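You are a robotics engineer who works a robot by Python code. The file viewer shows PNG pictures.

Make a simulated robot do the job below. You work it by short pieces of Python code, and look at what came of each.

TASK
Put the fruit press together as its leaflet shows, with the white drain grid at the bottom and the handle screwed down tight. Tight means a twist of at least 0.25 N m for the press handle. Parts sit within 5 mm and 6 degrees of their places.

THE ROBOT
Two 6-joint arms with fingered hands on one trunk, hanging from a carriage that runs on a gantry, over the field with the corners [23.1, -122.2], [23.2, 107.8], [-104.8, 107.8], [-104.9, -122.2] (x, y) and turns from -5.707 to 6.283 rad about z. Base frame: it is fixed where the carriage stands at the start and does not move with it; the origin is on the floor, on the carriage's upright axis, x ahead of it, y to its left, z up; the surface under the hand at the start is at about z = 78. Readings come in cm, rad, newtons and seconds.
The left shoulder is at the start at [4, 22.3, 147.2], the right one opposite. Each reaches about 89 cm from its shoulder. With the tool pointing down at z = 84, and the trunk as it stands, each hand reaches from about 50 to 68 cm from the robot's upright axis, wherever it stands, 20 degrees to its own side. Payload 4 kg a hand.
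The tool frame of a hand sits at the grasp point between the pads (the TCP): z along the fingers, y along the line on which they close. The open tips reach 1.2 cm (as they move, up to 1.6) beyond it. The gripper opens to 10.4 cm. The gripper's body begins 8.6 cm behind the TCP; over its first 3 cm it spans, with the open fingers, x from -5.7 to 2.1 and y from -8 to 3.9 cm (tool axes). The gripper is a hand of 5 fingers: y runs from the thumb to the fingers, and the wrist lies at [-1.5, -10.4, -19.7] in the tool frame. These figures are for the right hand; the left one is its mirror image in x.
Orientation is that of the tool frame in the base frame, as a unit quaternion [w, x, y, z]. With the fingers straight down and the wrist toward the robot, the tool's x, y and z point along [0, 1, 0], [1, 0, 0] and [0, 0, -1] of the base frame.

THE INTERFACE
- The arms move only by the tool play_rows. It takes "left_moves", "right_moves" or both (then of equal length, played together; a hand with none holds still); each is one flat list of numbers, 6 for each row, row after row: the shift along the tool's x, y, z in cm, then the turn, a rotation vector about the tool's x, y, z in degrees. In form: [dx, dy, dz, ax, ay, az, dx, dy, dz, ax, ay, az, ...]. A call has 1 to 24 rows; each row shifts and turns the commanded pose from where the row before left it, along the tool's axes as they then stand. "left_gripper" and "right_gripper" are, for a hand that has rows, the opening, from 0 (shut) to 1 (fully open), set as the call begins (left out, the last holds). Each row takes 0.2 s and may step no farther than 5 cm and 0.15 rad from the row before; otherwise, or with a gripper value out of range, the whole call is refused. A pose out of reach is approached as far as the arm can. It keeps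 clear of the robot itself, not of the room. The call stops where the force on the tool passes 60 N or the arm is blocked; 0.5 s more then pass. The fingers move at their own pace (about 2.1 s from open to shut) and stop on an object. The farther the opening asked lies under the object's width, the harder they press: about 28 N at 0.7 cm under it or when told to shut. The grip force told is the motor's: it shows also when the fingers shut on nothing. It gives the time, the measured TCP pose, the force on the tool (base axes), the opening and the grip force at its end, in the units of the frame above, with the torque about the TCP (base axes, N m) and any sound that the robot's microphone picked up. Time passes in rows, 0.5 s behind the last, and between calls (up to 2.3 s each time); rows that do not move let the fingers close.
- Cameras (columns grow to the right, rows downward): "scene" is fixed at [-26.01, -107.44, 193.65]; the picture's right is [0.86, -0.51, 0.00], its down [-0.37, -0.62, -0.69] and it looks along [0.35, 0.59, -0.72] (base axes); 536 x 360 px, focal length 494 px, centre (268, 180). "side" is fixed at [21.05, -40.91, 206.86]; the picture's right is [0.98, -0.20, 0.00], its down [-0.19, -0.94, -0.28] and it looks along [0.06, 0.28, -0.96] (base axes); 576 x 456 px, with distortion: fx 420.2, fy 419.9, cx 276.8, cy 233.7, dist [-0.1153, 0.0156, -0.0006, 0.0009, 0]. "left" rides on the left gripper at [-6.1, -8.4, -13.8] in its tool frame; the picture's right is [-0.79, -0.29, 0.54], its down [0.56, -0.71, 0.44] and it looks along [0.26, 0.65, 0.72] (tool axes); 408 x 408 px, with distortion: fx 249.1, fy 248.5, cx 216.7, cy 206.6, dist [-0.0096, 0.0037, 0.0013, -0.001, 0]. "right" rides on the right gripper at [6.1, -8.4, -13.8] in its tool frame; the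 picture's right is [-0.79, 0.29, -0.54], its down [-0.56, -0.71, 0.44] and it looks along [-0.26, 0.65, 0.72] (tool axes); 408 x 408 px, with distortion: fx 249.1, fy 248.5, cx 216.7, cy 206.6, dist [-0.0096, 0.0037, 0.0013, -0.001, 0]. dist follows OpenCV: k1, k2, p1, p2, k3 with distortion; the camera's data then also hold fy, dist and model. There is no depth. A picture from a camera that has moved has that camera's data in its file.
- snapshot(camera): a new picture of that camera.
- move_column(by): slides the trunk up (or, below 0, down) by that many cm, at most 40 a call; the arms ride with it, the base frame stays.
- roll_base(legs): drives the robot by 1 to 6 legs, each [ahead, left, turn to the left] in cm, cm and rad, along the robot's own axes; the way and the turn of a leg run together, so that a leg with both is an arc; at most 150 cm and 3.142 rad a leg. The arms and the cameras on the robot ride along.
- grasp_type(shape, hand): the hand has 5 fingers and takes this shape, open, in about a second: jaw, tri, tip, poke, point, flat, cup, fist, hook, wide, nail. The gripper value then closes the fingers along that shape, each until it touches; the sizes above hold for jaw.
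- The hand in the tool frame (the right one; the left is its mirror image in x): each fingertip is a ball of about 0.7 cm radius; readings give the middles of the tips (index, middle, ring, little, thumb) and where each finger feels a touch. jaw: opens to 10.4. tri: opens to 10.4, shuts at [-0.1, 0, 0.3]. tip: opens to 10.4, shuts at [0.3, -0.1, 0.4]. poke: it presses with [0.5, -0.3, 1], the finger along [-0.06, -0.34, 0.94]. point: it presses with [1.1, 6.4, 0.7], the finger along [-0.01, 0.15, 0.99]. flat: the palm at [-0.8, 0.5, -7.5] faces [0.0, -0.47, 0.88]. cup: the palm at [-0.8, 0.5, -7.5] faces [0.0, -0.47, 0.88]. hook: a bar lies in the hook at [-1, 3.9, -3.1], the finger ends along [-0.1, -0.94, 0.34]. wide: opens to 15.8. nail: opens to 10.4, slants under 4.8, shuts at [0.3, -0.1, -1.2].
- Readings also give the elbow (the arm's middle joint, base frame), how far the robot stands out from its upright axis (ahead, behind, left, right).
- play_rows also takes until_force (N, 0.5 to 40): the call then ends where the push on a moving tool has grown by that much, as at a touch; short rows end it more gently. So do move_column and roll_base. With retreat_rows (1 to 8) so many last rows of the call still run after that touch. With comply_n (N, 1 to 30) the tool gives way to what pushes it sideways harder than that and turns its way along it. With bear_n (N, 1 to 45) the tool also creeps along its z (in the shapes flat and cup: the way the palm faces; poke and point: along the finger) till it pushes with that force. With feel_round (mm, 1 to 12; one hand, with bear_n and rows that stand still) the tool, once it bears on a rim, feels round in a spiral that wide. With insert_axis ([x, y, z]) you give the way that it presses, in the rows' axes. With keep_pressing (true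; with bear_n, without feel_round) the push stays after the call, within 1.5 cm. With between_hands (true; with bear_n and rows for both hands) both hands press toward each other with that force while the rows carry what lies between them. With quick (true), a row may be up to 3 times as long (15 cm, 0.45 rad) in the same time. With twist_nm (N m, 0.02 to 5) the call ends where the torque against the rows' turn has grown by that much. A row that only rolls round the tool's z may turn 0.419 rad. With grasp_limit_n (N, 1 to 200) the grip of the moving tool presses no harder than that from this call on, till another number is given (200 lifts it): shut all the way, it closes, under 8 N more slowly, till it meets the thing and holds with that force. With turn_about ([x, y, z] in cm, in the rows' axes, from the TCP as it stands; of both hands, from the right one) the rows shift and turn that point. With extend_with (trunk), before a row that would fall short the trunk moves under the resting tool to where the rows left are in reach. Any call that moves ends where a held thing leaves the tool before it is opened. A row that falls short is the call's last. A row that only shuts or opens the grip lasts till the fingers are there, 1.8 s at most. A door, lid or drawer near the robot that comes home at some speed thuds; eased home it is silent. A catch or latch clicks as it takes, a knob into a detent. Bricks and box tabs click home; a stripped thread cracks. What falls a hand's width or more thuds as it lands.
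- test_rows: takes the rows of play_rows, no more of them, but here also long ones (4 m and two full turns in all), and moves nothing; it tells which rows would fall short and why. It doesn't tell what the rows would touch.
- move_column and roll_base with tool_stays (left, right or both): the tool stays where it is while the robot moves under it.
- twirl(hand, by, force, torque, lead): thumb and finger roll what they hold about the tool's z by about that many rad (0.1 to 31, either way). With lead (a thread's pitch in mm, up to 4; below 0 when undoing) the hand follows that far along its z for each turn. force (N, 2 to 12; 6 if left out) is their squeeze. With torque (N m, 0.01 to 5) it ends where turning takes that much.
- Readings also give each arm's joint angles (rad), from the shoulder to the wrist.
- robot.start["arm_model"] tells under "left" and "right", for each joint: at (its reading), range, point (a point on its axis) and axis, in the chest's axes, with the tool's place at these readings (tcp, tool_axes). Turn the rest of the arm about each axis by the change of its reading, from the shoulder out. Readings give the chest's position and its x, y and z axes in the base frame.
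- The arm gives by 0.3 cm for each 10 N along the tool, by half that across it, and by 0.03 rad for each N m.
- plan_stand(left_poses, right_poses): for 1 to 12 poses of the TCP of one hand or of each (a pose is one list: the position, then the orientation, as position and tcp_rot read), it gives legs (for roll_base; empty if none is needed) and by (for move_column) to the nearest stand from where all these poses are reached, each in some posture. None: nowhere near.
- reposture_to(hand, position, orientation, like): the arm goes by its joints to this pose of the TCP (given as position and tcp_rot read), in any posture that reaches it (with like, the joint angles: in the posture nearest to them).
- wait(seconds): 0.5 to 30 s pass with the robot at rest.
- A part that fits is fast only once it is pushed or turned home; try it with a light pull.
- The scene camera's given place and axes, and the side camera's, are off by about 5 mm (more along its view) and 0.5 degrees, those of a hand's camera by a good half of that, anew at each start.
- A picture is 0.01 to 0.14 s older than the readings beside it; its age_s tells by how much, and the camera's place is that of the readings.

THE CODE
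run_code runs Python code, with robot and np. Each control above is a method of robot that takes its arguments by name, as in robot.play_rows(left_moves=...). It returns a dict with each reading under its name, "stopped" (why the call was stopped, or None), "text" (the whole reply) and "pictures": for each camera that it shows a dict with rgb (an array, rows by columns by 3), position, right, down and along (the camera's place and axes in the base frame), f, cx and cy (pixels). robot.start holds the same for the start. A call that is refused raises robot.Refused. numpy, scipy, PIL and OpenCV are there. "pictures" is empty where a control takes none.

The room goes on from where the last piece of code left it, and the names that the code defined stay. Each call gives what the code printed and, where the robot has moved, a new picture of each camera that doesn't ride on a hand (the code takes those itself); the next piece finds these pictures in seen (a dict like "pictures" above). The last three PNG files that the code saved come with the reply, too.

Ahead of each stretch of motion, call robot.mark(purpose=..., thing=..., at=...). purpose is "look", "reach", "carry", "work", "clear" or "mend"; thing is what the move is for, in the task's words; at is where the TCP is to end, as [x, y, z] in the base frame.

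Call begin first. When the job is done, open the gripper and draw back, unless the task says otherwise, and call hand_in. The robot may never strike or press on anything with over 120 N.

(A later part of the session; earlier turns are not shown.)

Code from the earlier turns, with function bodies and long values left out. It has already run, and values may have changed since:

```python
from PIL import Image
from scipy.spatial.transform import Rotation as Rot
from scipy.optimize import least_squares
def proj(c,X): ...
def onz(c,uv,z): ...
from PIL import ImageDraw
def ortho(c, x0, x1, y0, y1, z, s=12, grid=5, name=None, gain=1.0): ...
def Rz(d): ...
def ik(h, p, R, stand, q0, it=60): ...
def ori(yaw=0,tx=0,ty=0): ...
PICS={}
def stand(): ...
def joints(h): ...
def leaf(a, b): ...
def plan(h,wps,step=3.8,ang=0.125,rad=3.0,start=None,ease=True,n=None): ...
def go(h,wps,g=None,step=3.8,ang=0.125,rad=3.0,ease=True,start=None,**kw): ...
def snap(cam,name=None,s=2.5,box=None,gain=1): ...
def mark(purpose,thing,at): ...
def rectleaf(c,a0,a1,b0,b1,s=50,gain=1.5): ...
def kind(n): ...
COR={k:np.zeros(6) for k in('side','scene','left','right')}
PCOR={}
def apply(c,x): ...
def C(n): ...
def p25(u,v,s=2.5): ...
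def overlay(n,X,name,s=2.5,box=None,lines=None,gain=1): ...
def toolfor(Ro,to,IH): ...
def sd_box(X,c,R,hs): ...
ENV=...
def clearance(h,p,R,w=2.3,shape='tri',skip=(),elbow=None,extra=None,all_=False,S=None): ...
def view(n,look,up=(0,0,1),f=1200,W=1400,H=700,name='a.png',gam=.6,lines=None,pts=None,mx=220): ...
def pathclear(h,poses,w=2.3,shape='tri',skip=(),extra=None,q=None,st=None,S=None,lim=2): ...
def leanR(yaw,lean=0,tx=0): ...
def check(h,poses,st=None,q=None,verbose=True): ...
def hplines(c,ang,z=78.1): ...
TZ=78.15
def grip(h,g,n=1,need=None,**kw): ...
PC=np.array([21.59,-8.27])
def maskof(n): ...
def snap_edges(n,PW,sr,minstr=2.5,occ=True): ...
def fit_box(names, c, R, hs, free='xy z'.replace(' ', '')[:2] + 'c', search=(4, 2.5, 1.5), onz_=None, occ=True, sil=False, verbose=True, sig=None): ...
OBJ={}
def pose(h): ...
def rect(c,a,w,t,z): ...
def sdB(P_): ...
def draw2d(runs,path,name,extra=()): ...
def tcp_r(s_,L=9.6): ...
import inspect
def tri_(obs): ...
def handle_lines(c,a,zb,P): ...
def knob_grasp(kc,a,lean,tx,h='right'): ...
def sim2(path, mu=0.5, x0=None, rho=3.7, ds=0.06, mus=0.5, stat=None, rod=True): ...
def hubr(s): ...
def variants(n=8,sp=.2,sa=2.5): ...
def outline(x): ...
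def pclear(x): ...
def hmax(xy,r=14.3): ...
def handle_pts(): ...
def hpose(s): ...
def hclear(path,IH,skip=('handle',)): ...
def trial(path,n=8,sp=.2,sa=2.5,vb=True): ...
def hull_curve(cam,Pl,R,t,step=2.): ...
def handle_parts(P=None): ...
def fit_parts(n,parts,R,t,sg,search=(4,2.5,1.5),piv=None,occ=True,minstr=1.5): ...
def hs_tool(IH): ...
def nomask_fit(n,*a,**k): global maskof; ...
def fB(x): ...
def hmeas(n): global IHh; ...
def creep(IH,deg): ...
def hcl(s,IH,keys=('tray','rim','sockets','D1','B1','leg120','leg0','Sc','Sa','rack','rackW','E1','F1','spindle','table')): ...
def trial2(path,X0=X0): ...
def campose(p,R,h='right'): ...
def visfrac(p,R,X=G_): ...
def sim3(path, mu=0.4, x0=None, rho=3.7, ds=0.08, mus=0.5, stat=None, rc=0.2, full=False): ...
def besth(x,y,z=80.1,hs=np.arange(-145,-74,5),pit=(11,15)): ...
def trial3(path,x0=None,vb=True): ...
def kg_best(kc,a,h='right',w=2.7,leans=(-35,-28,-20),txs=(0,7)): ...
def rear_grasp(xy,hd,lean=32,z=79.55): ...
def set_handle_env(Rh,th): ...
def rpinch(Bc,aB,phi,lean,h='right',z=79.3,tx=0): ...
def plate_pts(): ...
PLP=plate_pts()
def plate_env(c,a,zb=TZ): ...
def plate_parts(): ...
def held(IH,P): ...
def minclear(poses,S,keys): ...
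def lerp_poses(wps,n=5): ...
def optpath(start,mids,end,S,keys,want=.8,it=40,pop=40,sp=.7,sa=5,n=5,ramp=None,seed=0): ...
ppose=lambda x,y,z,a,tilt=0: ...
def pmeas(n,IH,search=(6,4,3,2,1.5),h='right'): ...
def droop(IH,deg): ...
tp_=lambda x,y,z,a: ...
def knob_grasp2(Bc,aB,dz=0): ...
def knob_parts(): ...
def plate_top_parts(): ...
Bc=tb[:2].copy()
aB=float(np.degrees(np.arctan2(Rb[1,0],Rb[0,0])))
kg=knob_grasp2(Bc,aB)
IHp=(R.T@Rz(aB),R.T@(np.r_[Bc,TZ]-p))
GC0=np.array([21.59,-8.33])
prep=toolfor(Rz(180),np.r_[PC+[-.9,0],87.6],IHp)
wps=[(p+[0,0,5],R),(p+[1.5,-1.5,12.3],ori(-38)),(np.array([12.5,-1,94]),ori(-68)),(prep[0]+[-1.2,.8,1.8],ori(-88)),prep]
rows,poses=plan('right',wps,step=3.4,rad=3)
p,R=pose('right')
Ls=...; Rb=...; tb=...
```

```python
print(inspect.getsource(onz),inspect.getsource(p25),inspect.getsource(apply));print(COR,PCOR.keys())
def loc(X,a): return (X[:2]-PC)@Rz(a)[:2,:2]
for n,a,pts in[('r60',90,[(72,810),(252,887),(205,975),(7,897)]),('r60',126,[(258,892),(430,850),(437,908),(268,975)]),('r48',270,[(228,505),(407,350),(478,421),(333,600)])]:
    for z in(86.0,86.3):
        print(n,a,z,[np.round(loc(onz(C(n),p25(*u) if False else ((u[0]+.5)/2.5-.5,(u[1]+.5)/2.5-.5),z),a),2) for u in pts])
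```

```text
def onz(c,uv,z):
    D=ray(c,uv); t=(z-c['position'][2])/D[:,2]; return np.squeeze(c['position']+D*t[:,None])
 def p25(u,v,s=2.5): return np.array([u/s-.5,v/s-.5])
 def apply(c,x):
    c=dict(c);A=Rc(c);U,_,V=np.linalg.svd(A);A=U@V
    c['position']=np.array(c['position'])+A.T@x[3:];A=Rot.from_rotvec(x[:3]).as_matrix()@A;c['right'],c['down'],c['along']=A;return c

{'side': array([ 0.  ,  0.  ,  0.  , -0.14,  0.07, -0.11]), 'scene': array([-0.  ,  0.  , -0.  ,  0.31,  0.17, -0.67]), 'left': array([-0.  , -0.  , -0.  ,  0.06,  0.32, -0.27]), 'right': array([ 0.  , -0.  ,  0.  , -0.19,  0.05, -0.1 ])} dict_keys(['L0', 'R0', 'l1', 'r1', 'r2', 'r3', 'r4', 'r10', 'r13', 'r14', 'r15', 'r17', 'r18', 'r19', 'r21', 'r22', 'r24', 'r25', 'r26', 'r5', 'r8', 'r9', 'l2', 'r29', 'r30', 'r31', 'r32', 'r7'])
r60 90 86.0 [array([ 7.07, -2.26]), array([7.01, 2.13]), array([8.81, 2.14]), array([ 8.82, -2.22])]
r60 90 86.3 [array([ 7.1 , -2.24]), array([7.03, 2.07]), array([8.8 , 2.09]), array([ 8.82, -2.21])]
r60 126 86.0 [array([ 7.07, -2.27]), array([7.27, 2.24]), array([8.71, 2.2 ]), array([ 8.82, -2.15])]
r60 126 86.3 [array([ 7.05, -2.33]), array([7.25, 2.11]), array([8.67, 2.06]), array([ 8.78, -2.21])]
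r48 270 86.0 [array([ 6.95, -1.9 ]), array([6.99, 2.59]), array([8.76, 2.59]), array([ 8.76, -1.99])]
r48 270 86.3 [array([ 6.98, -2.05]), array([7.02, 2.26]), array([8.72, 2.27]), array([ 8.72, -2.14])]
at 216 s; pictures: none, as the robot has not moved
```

```python
SK=dict(c=PC.copy(),d=0.,r=7.9,hr=.88,hw=2.17,z=86.3)
def sock_lines(SK=SK,inner=False):
    return [rect(SK['c']+SK['r']*Rz(a+SK['d'])[:2,0],a+SK['d'],2*(SK['hr']-.18*inner),2*(SK['hw']-.18*inner),SK['z']) for a in 18+36*np.arange(10)]
def sock_ortho(n,s=26,SK=SK,gam=.6):
    I=ortho(C(n),PC[0]-9.8,PC[0]+9.8,PC[1]-9.8,PC[1]+9.8,SK['z'],s=s,grid=0);I=Image.fromarray((255*np.clip(np.asarray(I)/170.,0,1)**gam).astype(np.uint8));d=ImageDraw.Draw(I)
    for L in sock_lines(SK): d.line([((x-PC[0]+9.8)*s,(PC[1]+9.8-y)*s) for x,y,z in L],fill=(255,0,0))
    d.text((3,3),n,fill='yellow');return I
ns=['r60','r48','r51','r8','r27','r44'];ims=[sock_ortho(n) for n in ns];w_=ims[0].width
W=Image.new('RGB',(w_*3,w_*2));[W.paste(i,(w_*(k%3),w_*(k//3))) for k,i in enumerate(ims)];W.save('a.png')
```

```text
at 216 s; pictures: a.png
```

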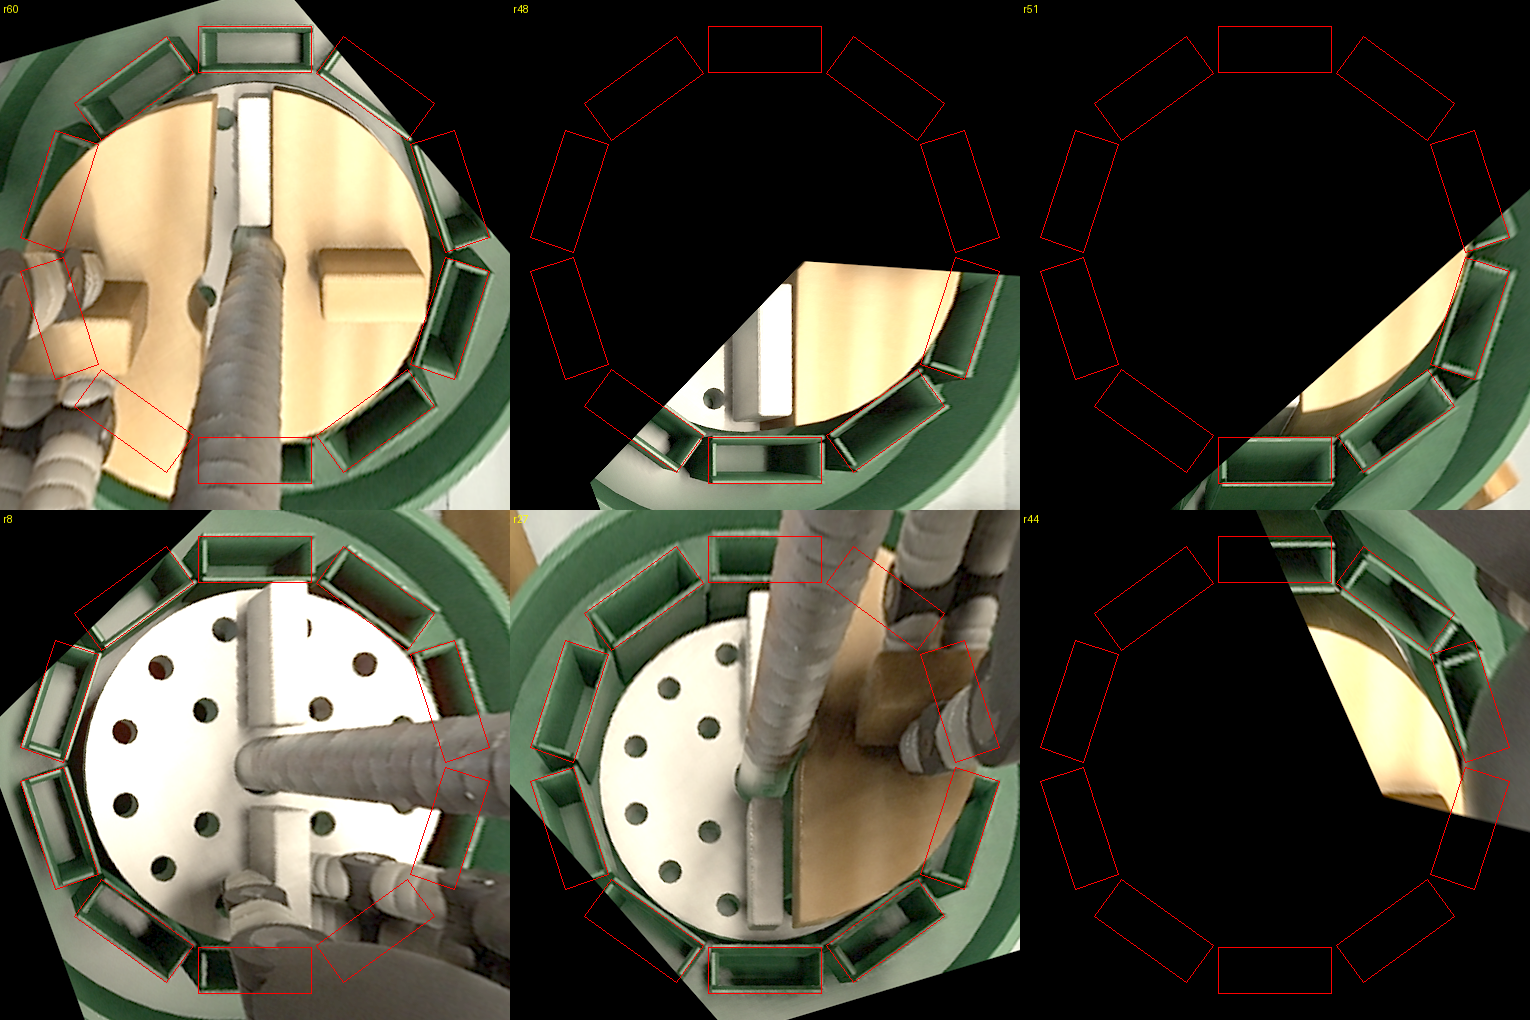

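```python
Rb,tb,Ls=fit_parts('r60',plate_top_parts(),Rz(179),np.array([20.62,-8.35,87.5]),(.15,.15,.04,.015,.015,.03),search=(1.5,1.2,1.),piv=p,occ=False)
print(tb,'dir %.1f'%np.degrees(np.arctan2(Rb[1,0],Rb[0,0])),Rb[:,2])
Lp=[(l-np.r_[0,0,0])@Rb.T+tb for l in hplines([0,0],0,0)]
overlay('r60',None,'a.png',6,(90,170,260,350),Lp,1.2);print(p+R@IHp[1])
```

```text
shift [0.08 0.04 0.01] deg [-1.22 -0.17 -0.04] n 64
[20.71 -8.38 87.52] dir 179.0 [-0.    0.02  1.  ]
[20.79 -8.39 87.54]
at 216 s; pictures: a.png
```

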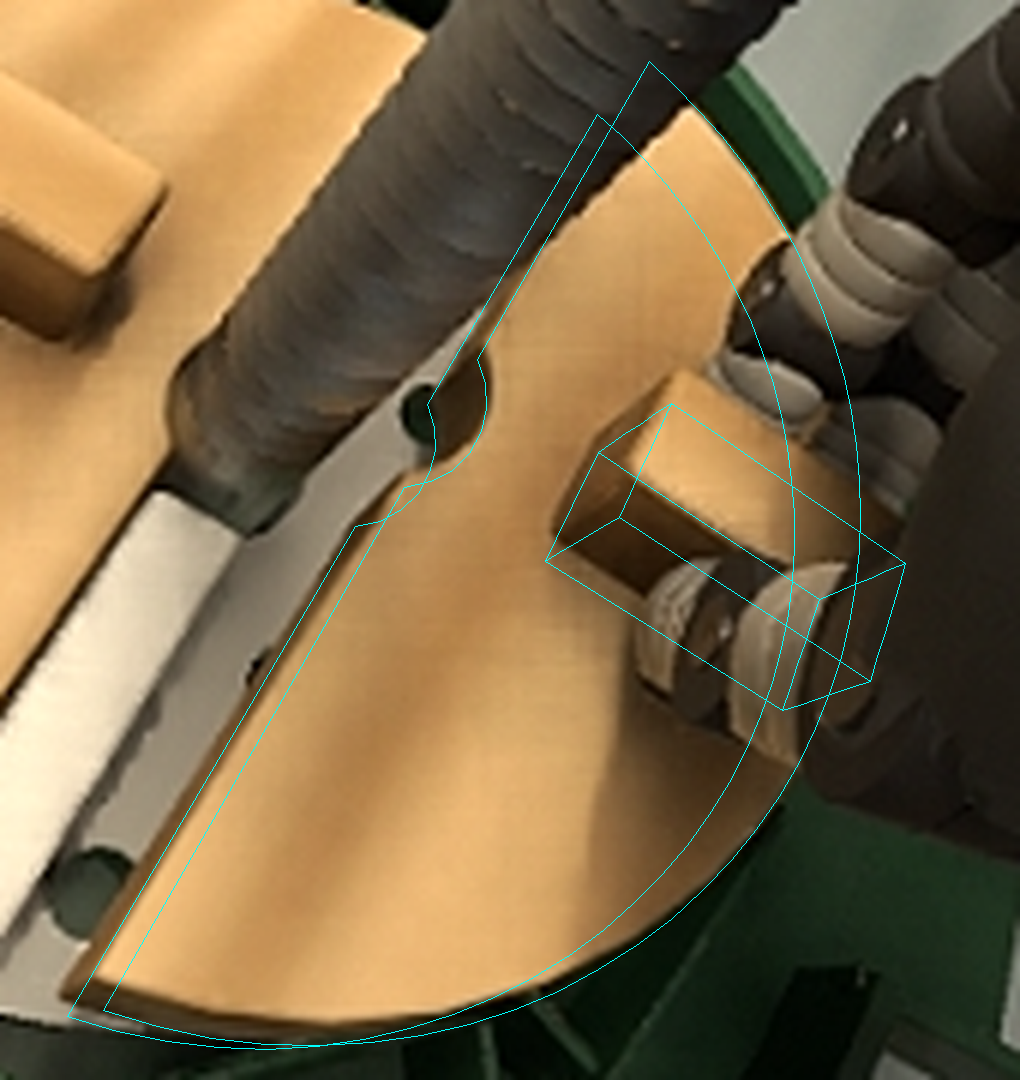

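```python
def pts_fit(n,obs,R0,t0,sg,piv,s=1,box=(0,0)):
    cam=C(n);L=np.array([o[0] for o in obs],float);U=np.array([o[1] for o in obs],float)/s-.5+np.array(box[:2])
    def mk(x): Q=Rot.from_rotvec(x[3:]).as_matrix();return Q@R0,Q@(t0-piv)+piv+x[:3]
    def f(x): R1,t1=mk(x);return np.r_[(proj(cam,L@R1.T+t1)-U).ravel()/.7,x/np.array(sg)]
    s_=least_squares(f,np.zeros(6)+1e-5);print('res px',np.round(s_.fun[:-6]*.7,1),'x',s_.x[:3],np.degrees(s_.x[3:]));return mk(s_.x)
obs=[((.7,-6.5,1.62),(96,975)),((.7,-6.5,0),(62,995)),((.7,-.94,1.62),(412,474)),((.7,.94,1.62),(484,349)),((2.55,-.775,1.62),(552,535)),((2.6,-.7,3.4),(630,484)),((2.6,.7,3.4),(677,371))]
Rb,tb=pts_fit('r60',obs,R@IHp[0],p+R@IHp[1],(.15,.15,.08,.03,.03,.03),p,6,(90,170))
print(tb,'dir %.1f'%np.degrees(np.arctan2(Rb[1,0],Rb[0,0])),Rb[:,2])
overlay('r60',None,'a.png',6,(90,170,260,350),[l@Rb.T+tb for l in hplines([0,0],0,0)],1.2)
```

```text
res px [ 1.3 -0.6  0.5 -0.4 -1.  -1.3 -0.7 -0.9 -0.4  1.2 -0.2  0.1 -0.5  2.6] x [0.07 0.02 0.22] [ 1.73  1.43 -2.23]
[20.78 -8.44 87.65] dir 177.8 [ 0.02 -0.03  1.  ]
at 216 s; pictures: a.png
```

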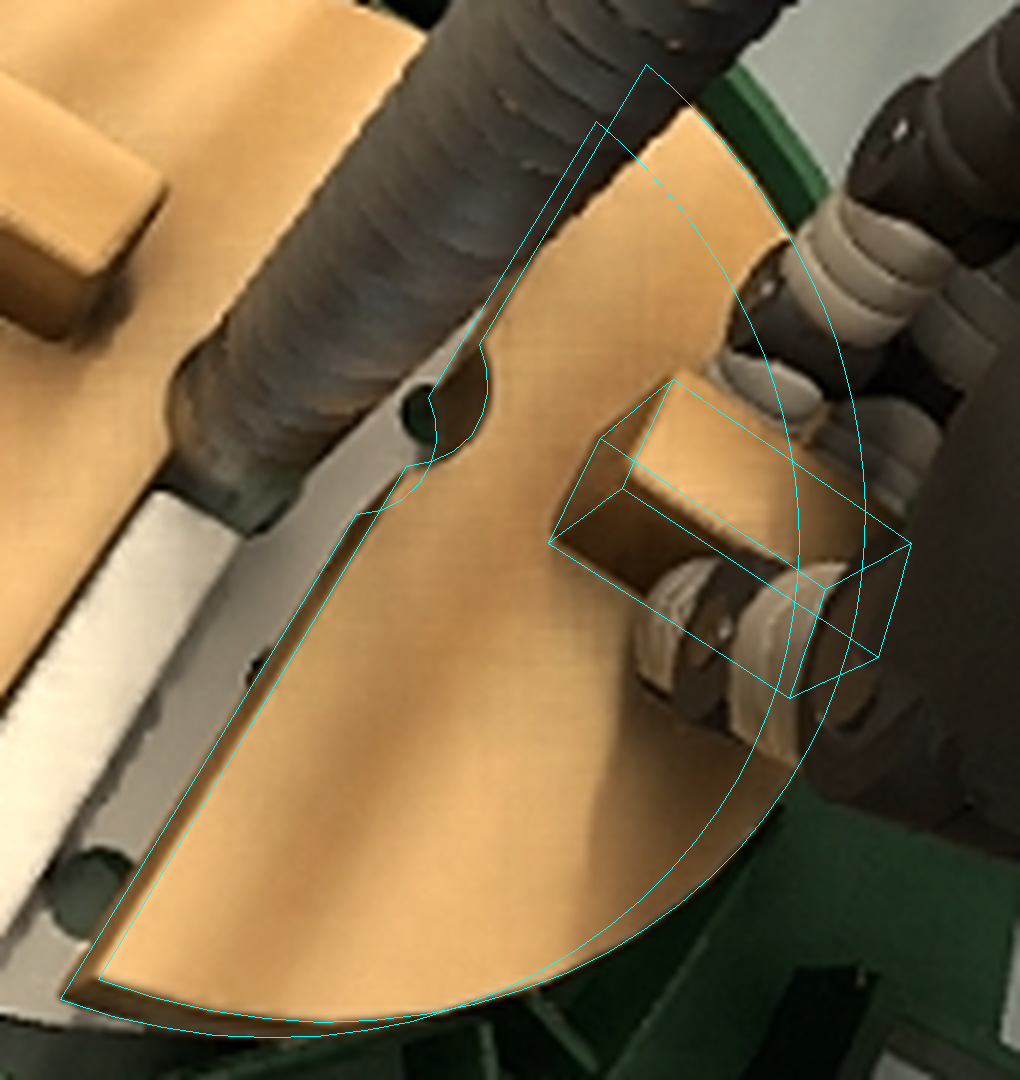

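```python
IHp=(R.T@Rb,R.T@(tb+[-.02,-.05,-.05]-p))
tg=lambda z,dx=-.14:toolfor(Rz(180),np.r_[PC[0]+dx,-8.32,z],IHp)
go('right',[tg(86.9,-.2)],step=.6,ang=.03,ease=False)
r=go('right',[tg(86.2),tg(84.7)],step=.35,rad=0,ease=False,until_force=3.5)
p,R=pose('right');print(p+R@IHp[1])
snap('right','r61');overlay('r61',None,'a.png',2.5,None,hplines([PC[0]-.05,-8.3],180,85.11),1.2)
```

```text
n 2 err 0.00 margin 0.66 maxstep 0.03 min|q5| 1.32 elbow 1.42 q [-0.07  0.64  0.    1.42 -0.04 -1.32  1.6 ]
right t 217.0 p [17.04 -8.3  89.9 ] z [ 0.03 -0.03 -1.  ] yaw -87.9 F [-0.4, 0.1, -1.3] T [0.02, 0.02, 0.05] w 0.89 g 20.0 stop 
    right_touch: [[0.77, 0.65, 0.44], [-0.98, 0.75, 0.33], -, -, [0.05, -0.93, 0.35]]
n 7 err 0.00 margin 0.70 maxstep 0.02 min|q5| 1.25 elbow 1.34 q [-0.04  0.6   0.    1.34 -0.09 -1.25  1.6 ]
right t 218.9 p [17.23 -8.34 88.32] z [ 0.03 -0.03 -1.  ] yaw -87.8 F [0.0, -0.1, 0.2] T [0.02, 0.05, -0.01] w 0.86 g 20.2 stop stopped in row 7 (right hand): the force on the tool changed by as muc
    right_touch: [[0.76, 0.7, 0.44], [-1.05, 0.69, 0.34], -, -, [0.03, -0.94, 0.27]]
[21.46 -8.35 85.24]
at 219 s; pictures: scene, side, r61.png, a.png
```

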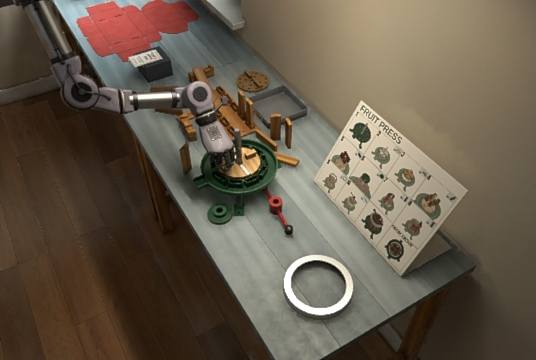

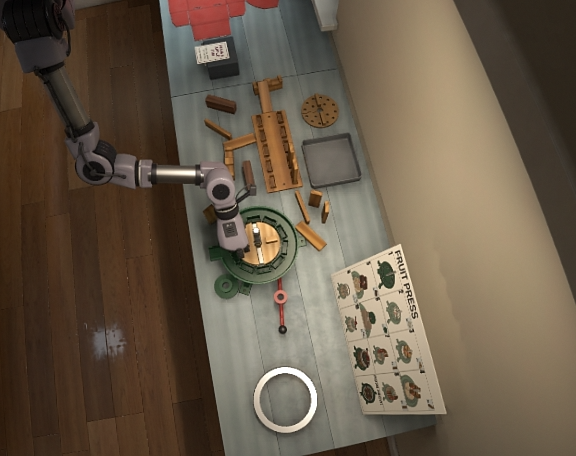

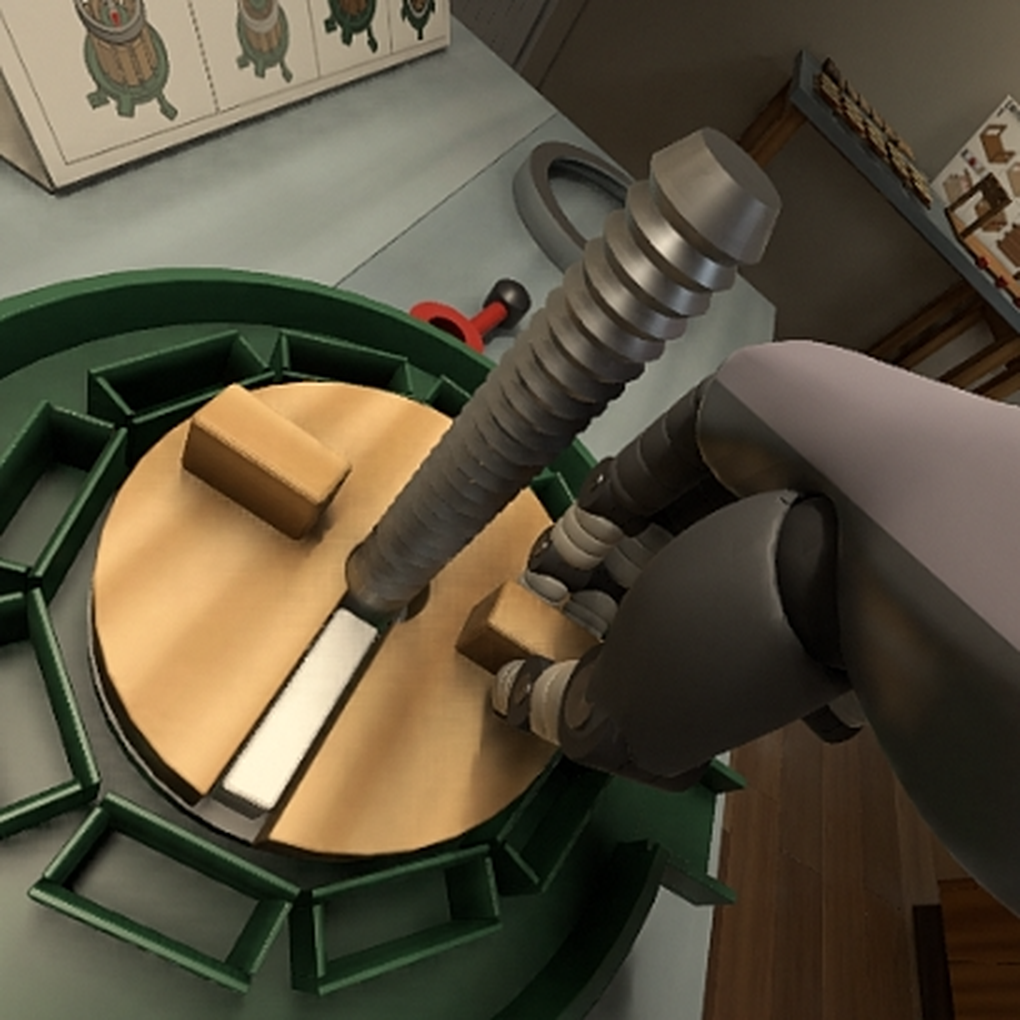

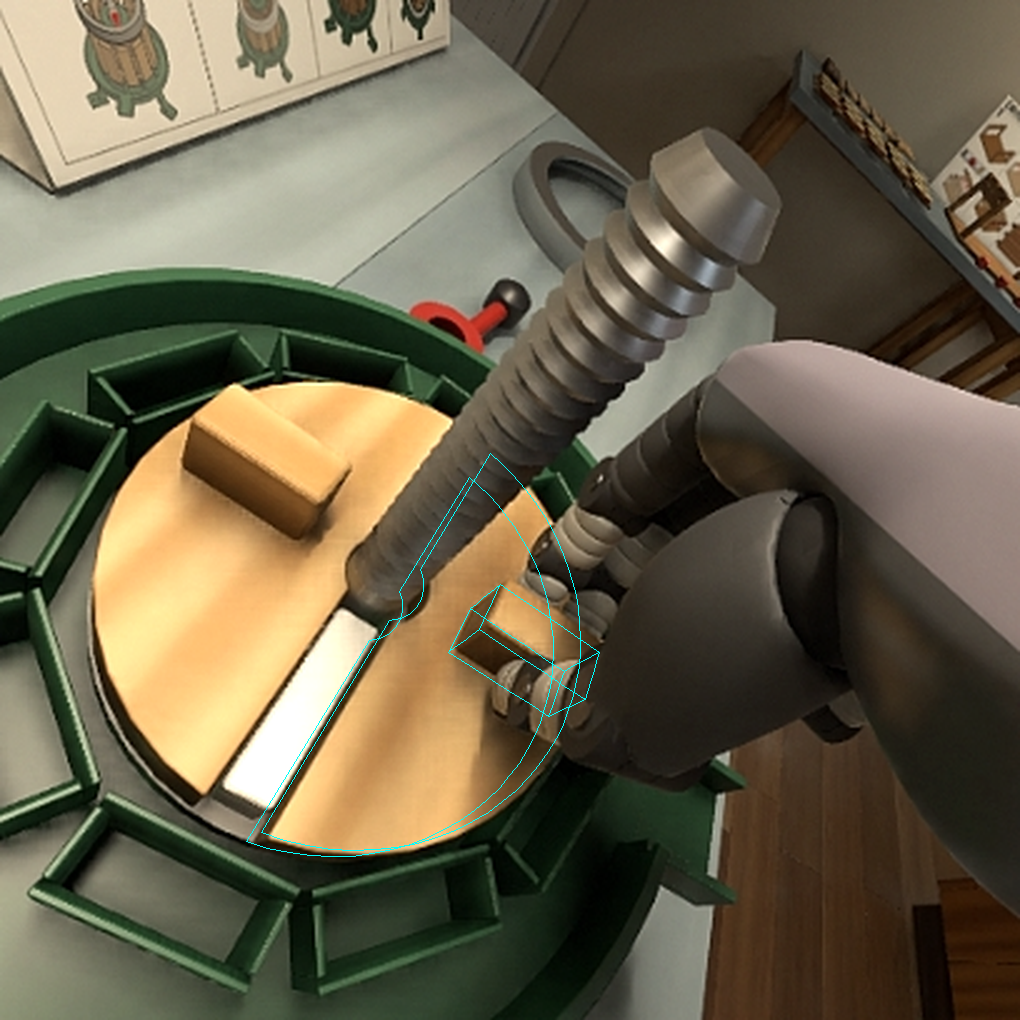

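```python
def press_ortho(n,z,name='a.png',s=50,half=9.5,lines=(),gam=.8,mx=230):
    I=ortho(C(n),PC[0]-half,PC[0]+half,PC[1]-half,PC[1]+half,z,s=s,grid=0);I=Image.fromarray((255*np.clip(np.asarray(I)/mx,0,1)**gam).astype(np.uint8));d=ImageDraw.Draw(I,'RGBA')
    for k in np.arange(-9,10):
        d.line([((k+half)*s,0),((k+half)*s,I.height)],fill=(0,255,255,45));d.line([(0,(half-k)*s),(I.width,(half-k)*s)],fill=(0,255,255,45));d.text(((k+half)*s+2,2),str(k),fill='yellow');d.text((2,(half-k)*s),str(k),fill='yellow')
    for L in lines: d.line([((x-PC[0]+half)*s,(PC[1]+half-y)*s) for x,y,*_ in L],fill=(255,0,0))
    if name: I.save(name)
    return I
press_ortho('r61',86.75,lines=[hplines(PC,0,85.11)[1],hplines(PC,180,85.11)[1]]);
```

```text
at 219 s; pictures: a.png
```

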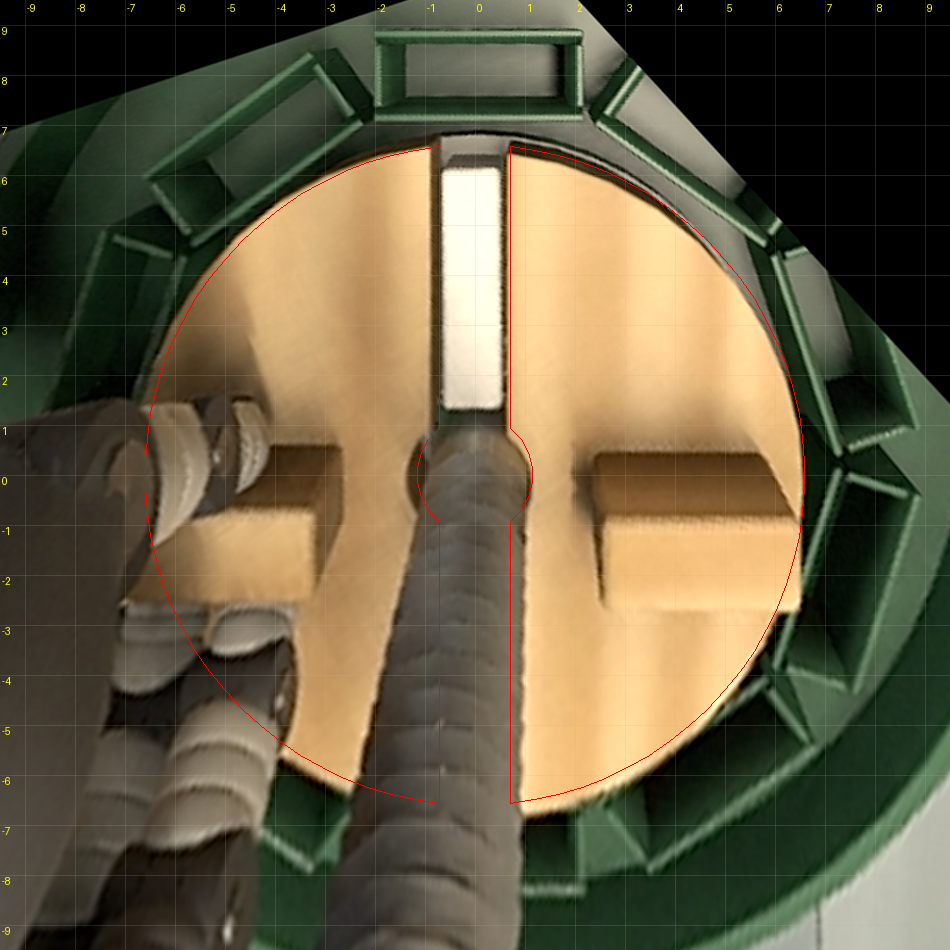

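```python
print({k:(OBJ[k][0],OBJ[k][2]) for k in('B1','B2','D1','D2')})
def lblock_lines(P):
    L,W,hf,ht,a,b=P['L']/2,P['W']/2,P['hf'],P['ht'],P['a'],P['b']
    prof=np.array([(-L,0),(-L,ht),(-b,ht),(-b,hf),(-a,hf),(-a,ht),(a,ht),(a,hf),(b,hf),(b,ht),(L,ht),(L,0),(-L,0)])
    return [np.c_[prof[:,0],np.full(13,s*W),prof[:,1]] for s in(1,-1)]+[np.array([(x,-W,z),(x,W,z)]) for x,z in prof[:-1]]
LB=dict(L=10.1,W=2.5,hf=3.4,ht=4.6,a=.95,b=3.9)
c,R_,hs=OBJ['B1'];tB=np.r_[c[:2],TZ];ims=[]
for n in('r39','r40','r42','r59'):
    ims.append(view(n,c,f=55*np.linalg.norm(C(n)['position']-c),W=700,H=500,name=None,gam=.7,mx=170,lines=[l@R_.T+tB for l in lblock_lines(LB)])['img'])
W=Image.new('RGB',(1400,1000));[W.paste(i,(700*(k%2),500*(k//2))) for k,i in enumerate(ims)];W.save('a.png');print(R_)
```

```text
{'B1': (array([17.41, 22.07, 80.46]), array([5.05, 1.25, 2.3 ])), 'B2': (array([35.47, 49.96, 80.45]), array([5.05, 1.25, 2.3 ])), 'D1': (array([22.79, 15.9 , 80.34]), array([5.08, 1.27, 2.19])), 'D2': (array([18.09, 45.46, 80.39]), array([5.12, 1.25, 2.24]))}
[[ 0.12 -0.99  0.  ]
 [ 0.99  0.12  0.  ]
 [ 0.    0.    1.  ]]
at 219 s; pictures: a.png
```

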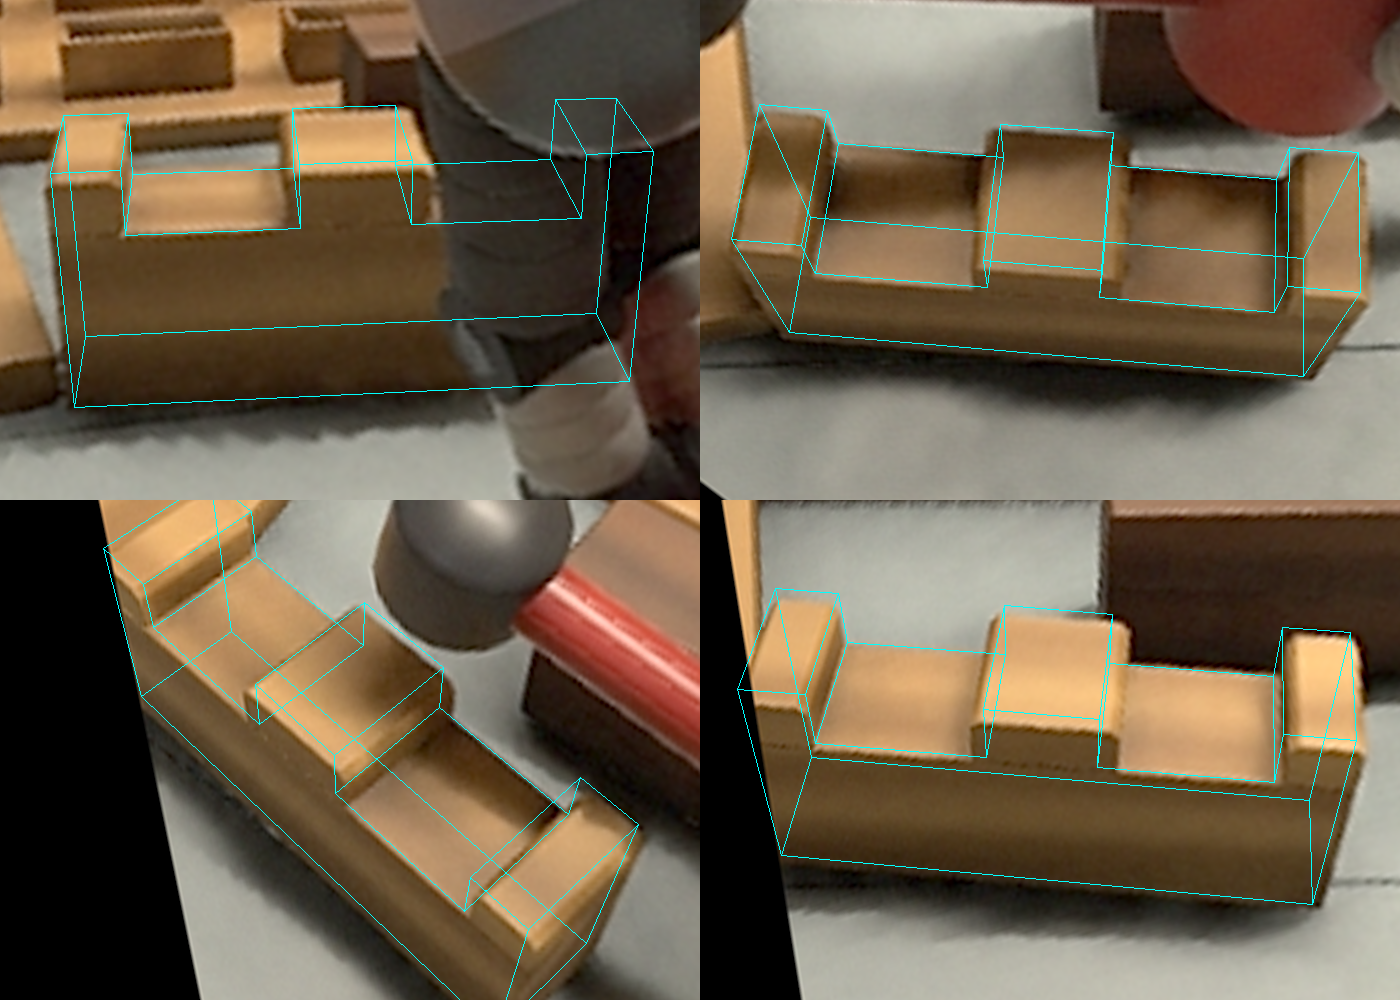

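```python
def visible_pts(cam,X,sdf,eps=.06):
    ok=np.ones(len(X),bool);d=cam-X;d/=np.linalg.norm(d,axis=1,keepdims=True)
    for t in np.r_[.25,.5,np.arange(1,12,.5)]: ok&=sdf(X+d*t)>-eps
    return ok
def lb_sdf(P):
    I=np.eye(3);L,W=P['L']/2,P['W']/2;bx=[((0,0,P['hf']/2),(L,W,P['hf']/2)),((0,0,P['ht']/2),(P['a'],W,P['ht']/2))]+[((s*(L+P['b'])/2,0,P['ht']/2),((L-P['b'])/2,W,P['ht']/2)) for s in(1,-1)]
    return lambda X:np.min([sd_box(X,np.array(c_,float),I,np.array(h,float)) for c_,h in bx],0)
def lb_segs(P):
    L=lblock_lines(P);S=[]
    for l in L: S+=[(l[i],l[i+1]) for i in range(len(l)-1)]
    return S
def lb_samples(P,P0):
    o=[]
    for (a,b),(a0,b0) in zip(lb_segs(P),lb_segs(P0)):
        n=max(3,int(np.linalg.norm(b0-a0)/.25));t=np.linspace(.2,.8,n) if n<8 else np.linspace(.08,.92,n);o.append(a+np.outer(t,b-a))
    return o
LB0=dict(L=10.3,W=2.5,hf=3.4,ht=4.4,a=1.22,b=3.98);ns=['r39','r40','r42','r57','r59'];ks=list(LB0)
x=np.r_[17.35,22.0,83.,[LB0[k] for k in ks],np.zeros(3*len(ns))]
for sr in(3,2,1.5):
    P=dict(zip(ks,x[3:9]));Rm=Rz(x[2]);t=np.r_[x[:2],TZ];D=[]
    for j,n in enumerate(ns):
        for i,s in enumerate(lb_samples(P,LB0)):
            vis=visible_pts((C(n)['position']-t)@Rm,s,lb_sdf(P));ok,U_,N_=snap_edges(n,s@Rm.T+t+x[9+3*j:12+3*j],sr,1.5,False);ok&=vis
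            if ok.any(): D.append((j,i,ok,U_[ok],N_[ok]))
    cams=[C(n) for n in ns]
    def f(x):
        S=lb_samples(dict(zip(ks,x[3:9])),LB0);Rm=Rz(x[2]);t=np.r_[x[:2],TZ]
        return np.concatenate([((proj(cams[j],S[i][ok]@Rm.T+t+x[9+3*j:12+3*j])-U_)*N_).sum(1) for j,i,ok,U_,N_ in D]+[x[9:]/.03])
    x=least_squares(f,x,loss='cauchy',f_scale=.5).x
print(x[:3],dict(zip(ks,np.round(x[3:9],2))),x[9:].reshape(-1,3));xLB=x.copy()
o=fit_box(['r43','r44','r57','r59','r53'],*OBJ['D1'],free='xyclwh',onz_=TZ)
print([n for n in PICS if n[0]=='r'][:8])
```

```text
[17.36 22.04 83.52] {'L': np.float64(10.36), 'W': np.float64(2.59), 'hf': np.float64(3.48), 'ht': np.float64(4.44), 'a': np.float64(1.23), 'b': np.float64(3.96)} [[-0.    0.01  0.01]
 [-0.   -0.01 -0.  ]
 [-0.   -0.04 -0.1 ]
 [ 0.06  0.05 -0.04]
 [-0.   -0.   -0.05]]
c [22.96 15.78 80.33] yaw 90.4 size [10.52  2.59  4.36] n 513 med 0.40
['r1', 'r2', 'r3', 'r4', 'r5', 'r6a', 'r6', 'r7']
at 219 s; pictures: none, as the robot has not moved
```

```python
import glob,os
print(sorted(glob.glob('*.png'))[:200])
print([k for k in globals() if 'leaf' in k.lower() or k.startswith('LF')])
```

```text
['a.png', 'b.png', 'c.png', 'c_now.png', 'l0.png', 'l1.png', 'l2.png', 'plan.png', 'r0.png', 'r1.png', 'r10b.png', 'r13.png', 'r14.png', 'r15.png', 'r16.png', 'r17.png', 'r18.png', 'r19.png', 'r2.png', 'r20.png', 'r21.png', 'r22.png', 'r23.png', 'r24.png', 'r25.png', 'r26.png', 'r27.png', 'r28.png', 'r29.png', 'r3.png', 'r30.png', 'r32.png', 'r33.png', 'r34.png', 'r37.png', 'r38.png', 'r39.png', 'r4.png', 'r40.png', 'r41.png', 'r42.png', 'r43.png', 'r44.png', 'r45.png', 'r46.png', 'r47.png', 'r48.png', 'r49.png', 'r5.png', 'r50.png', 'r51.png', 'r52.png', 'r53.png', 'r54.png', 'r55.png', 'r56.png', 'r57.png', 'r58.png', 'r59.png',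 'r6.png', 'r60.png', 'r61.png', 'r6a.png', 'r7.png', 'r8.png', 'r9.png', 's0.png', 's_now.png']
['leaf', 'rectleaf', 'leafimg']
at 219 s; pictures: none, as the robot has not moved
```

```python
def best_views(a,b,k=3):
    X=leaf(a,b);o=[]
    for n in PICS:
        if kind(n)!='right' or n=='R0': continue
        c=C(n);Q=np.array([leaf(a+da,b+db) for da,db in[(0,0),(.06,0),(0,.08),(-.06,0),(0,-.08)]])
        if ((Q-c['position'])@c['along']).min()<5: continue
        uv=proj(c,Q)
        if (uv<3).any() or (uv>404).any(): continue
        M=maskof(n)
        if M[uv[:,1].astype(int),uv[:,0].astype(int)].any(): continue
        o.append((abs(np.linalg.det(np.c_[uv[1]-uv[0],uv[2]-uv[0]])),n))
    return sorted(o)[::-1][:k]
ims=[]
for a,b in[(.86,.72),(.14,.46),(.38,.46)]:
    bv=best_views(a,b);print(bv)
    ims.append([Image.fromarray(rectleaf(C(n),a-.125,a+.125,b-.15,b+.15,48,1.3).astype(np.uint8)) for _,n in bv])
w_,h_=ims[0][0].size;W=Image.new('RGB',(w_*3,h_*3))
for i,row in enumerate(ims):
    for j,im in enumerate(row): W.paste(im,(w_*j,h_*i))
W.save('a.png')
```

```text
[(np.float64(391.0273582261259), 'r3'), (np.float64(188.79090875030133), 'r2')]
[(np.float64(604.5970815845471), 'r47'), (np.float64(529.4479613231343), 'r48'), (np.float64(332.26635146577786), 'r4')]
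[(np.float64(461.69640790310206), 'r47'), (np.float64(368.8948337977034), 'r2'), (np.float64(367.83795491386746), 'r6')]
at 219 s; pictures: a.png
```

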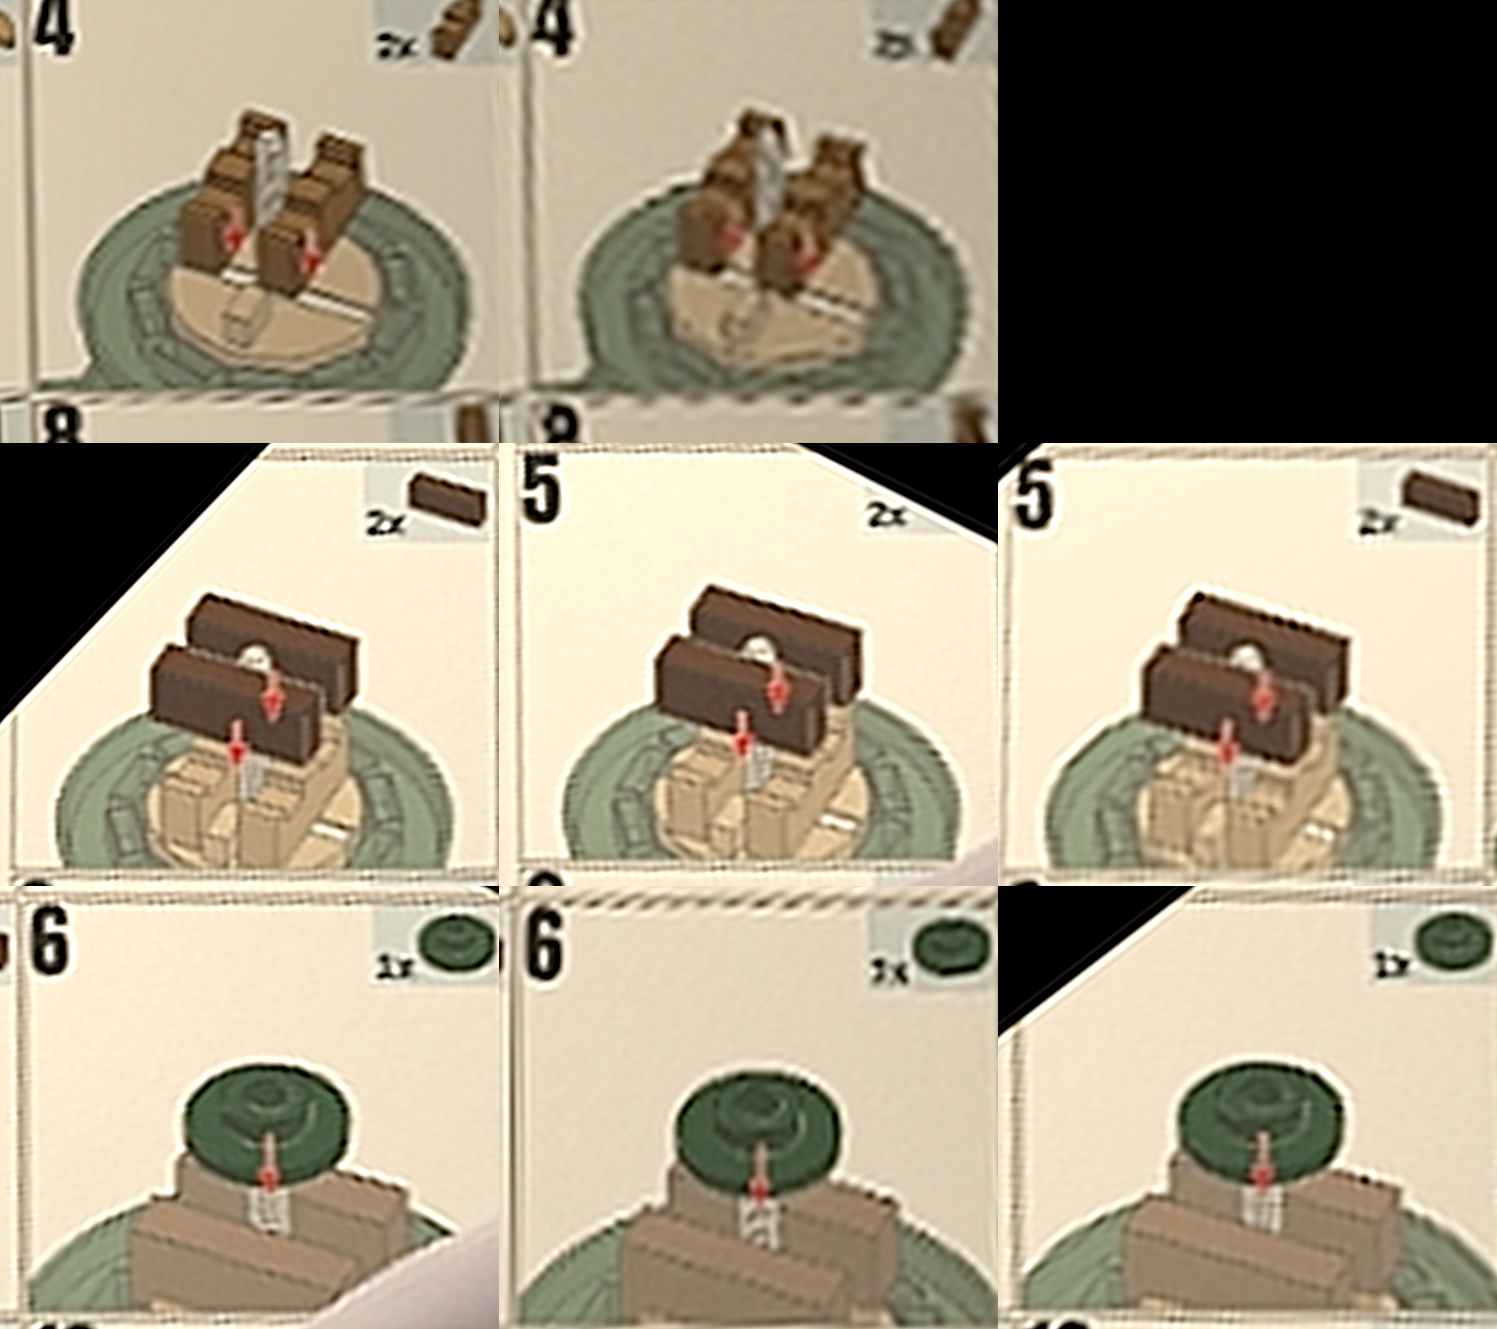

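```python
LB=dict(L=10.38,W=2.6,hf=3.45,ht=4.42,a=1.23,b=3.97);PZ=86.73
OBJ['D1']=(np.array([22.96,15.8,TZ+2.2]),Rz(90.4),np.array([5.2,1.3,2.2]));OBJ['B1']=(np.array([17.36,22.04,TZ+2.21]),Rz(83.5),np.array([5.19,1.3,2.21]))
ENV['plateB']=plate_env(PC+[-.15,-.05],180,85.11);ENV['plateA']=plate_env(PC+[-.03,-.2],0,85.11)
def block_pts(h=4.42): return np.array([(x,y,z,.1) for x in np.linspace(-5.1,5.1,9) for y in(-1.2,1.2) for z in(.1,h/2,h-.1)])
BLP=block_pts()
def block_grasp(c,a,off=3.25,hz=2.9,lean=7):
    # block frame: origin bottom centre, x along a; grip at -off, index side toward the middle
    R=leanR(a-90,lean);return np.array(c,float)+Rz(a)@[-off,0,hz]-R@[0,0,.38],R
def lb_env(t,a): 
    f=lb_sdf(LB);return lambda X:f((X-t)@Rz(a))
gB=block_grasp([17.36,22.04,TZ],83.5);print(clearance('right',*gB,4.,'tri',all_=2))
gN=block_grasp([PC[0],PC[1]+2.6,PZ],0);print('north',clearance('right',*gN,3.3,'tri',all_=2))
ENV['LN']=lb_env(np.array([PC[0],PC[1]+2.6,PZ]),0)
gS=block_grasp([PC[0],PC[1]-2.6,PZ],180);print('south',clearance('right',*gS,2.3,'tri',all_=2),clearance('right',*gS,3.,'tri',all_=2));ENV.pop('LN')
p,R=pose('right');pre=(gB[0]-gB[1][:,2]*5,gB[1])
wps=[(p+[0,0,3],R),(p+[-3,5,6.5],ori(-70)),(pre[0]+[-1,-4,4],leanR(-20,5)),pre]
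rows,poses=plan('right',wps,step=3.6,rad=3);w=pathclear('right',poses,3.6,lim=2.5);check('right',poses);print(ik('right',*gB,stand(),joints('right'))[:3])
```

```text
{'table': (1.98, 4), 'D1': (0.24, 1), 'B1': (0.55, 16)}
north {'spindle': (0.85, 1), 'plateB': (0.18, 4)}
south {'spindle': (0.79, 1), 'plateA': (0.18, 4), 'LN': (0.4, 5)} {'spindle': (0.82, 1), 'plateA': (0.18, 4), 'LN': (0.05, 5)}
clear {'spindle': (1.66, 'sph21', 'row0'), 'plateB': (1.31, 'sph16', 'row0')}
n 14 err 0.01 margin 0.53 maxstep 0.19 min|q5| 0.83 elbow 1.43 q [-0.38  0.41  0.    1.89  0.32 -0.83  0.3 ]
(array([-0.33,  0.32,  0.  ,  1.73,  0.32, -0.73,  0.19]), 0.008760563897056288, 0.726113867460568)
at 219 s; pictures: none, as the robot has not moved
```

```python
mark('clear','half plate',p+[0,0,3]);r=grip('right',3.0/10.4,2)
mark('reach','light block',gB[0]);p,R=pose('right')
wps=[(p+[0,0,3],R),(p+[-3,5,6.5],ori(-70)),(pre[0]+[-1,-4,4],leanR(-20,5)),pre]
go('right',wps,g=3.9/10.4,step=3.6,rad=3)
def lb_parts(n,R_,t):
    cam=(C(n)['position']-t)@R_;o=[]
    for s in lb_samples(LB,LB):
        v=visible_pts(cam,s,lb_sdf(LB))
        if v.sum()>=3: o.append(('line',s[v]))
    return o
def yawof(R): return float(np.degrees(np.arctan2(R[1,0],R[0,0])))
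snap('right','r62');t0=np.array([17.36,22.04,TZ]);R1,t1,Ls=fit_parts('r62',lb_parts('r62',Rz(83.5),t0),Rz(83.5),t0,(.2,.2,.02,.002,.002,.03),search=(3,2,1.5),occ=False);print(t1,yawof(R1));overlay('r62',None,'a.png',2.5,None,Ls,1.4)
```

```text
right t 221.2 p [17.29 -8.29 88.21] z [ 0.03 -0.03 -1.  ] yaw -87.8 F [-0.2, 0.0, -0.1] T [0.06, -0.03, 0.02] w 3.06 g 0.1 stop 
n 14 err 0.01 margin 0.53 maxstep 0.19 min|q5| 0.83 elbow 1.43 q [-0.38  0.41  0.    1.89  0.32 -0.83  0.3 ]
right t 224.5 p [16.91 18.13 86.2 ] z [ 0.02  0.12 -0.99] yaw -6.4 F [0.2, 0.4, -0.2] T [0.03, 0.01, 0.02] w 3.77 g 0.1 stop 
shift [ 0.04 -0.1  -0.  ] deg [ 0.    0.03 -0.14] n 226
[17.4  21.94 78.15] 83.36308913682825
at 224 s; pictures: scene, side, r62.png, a.png
```

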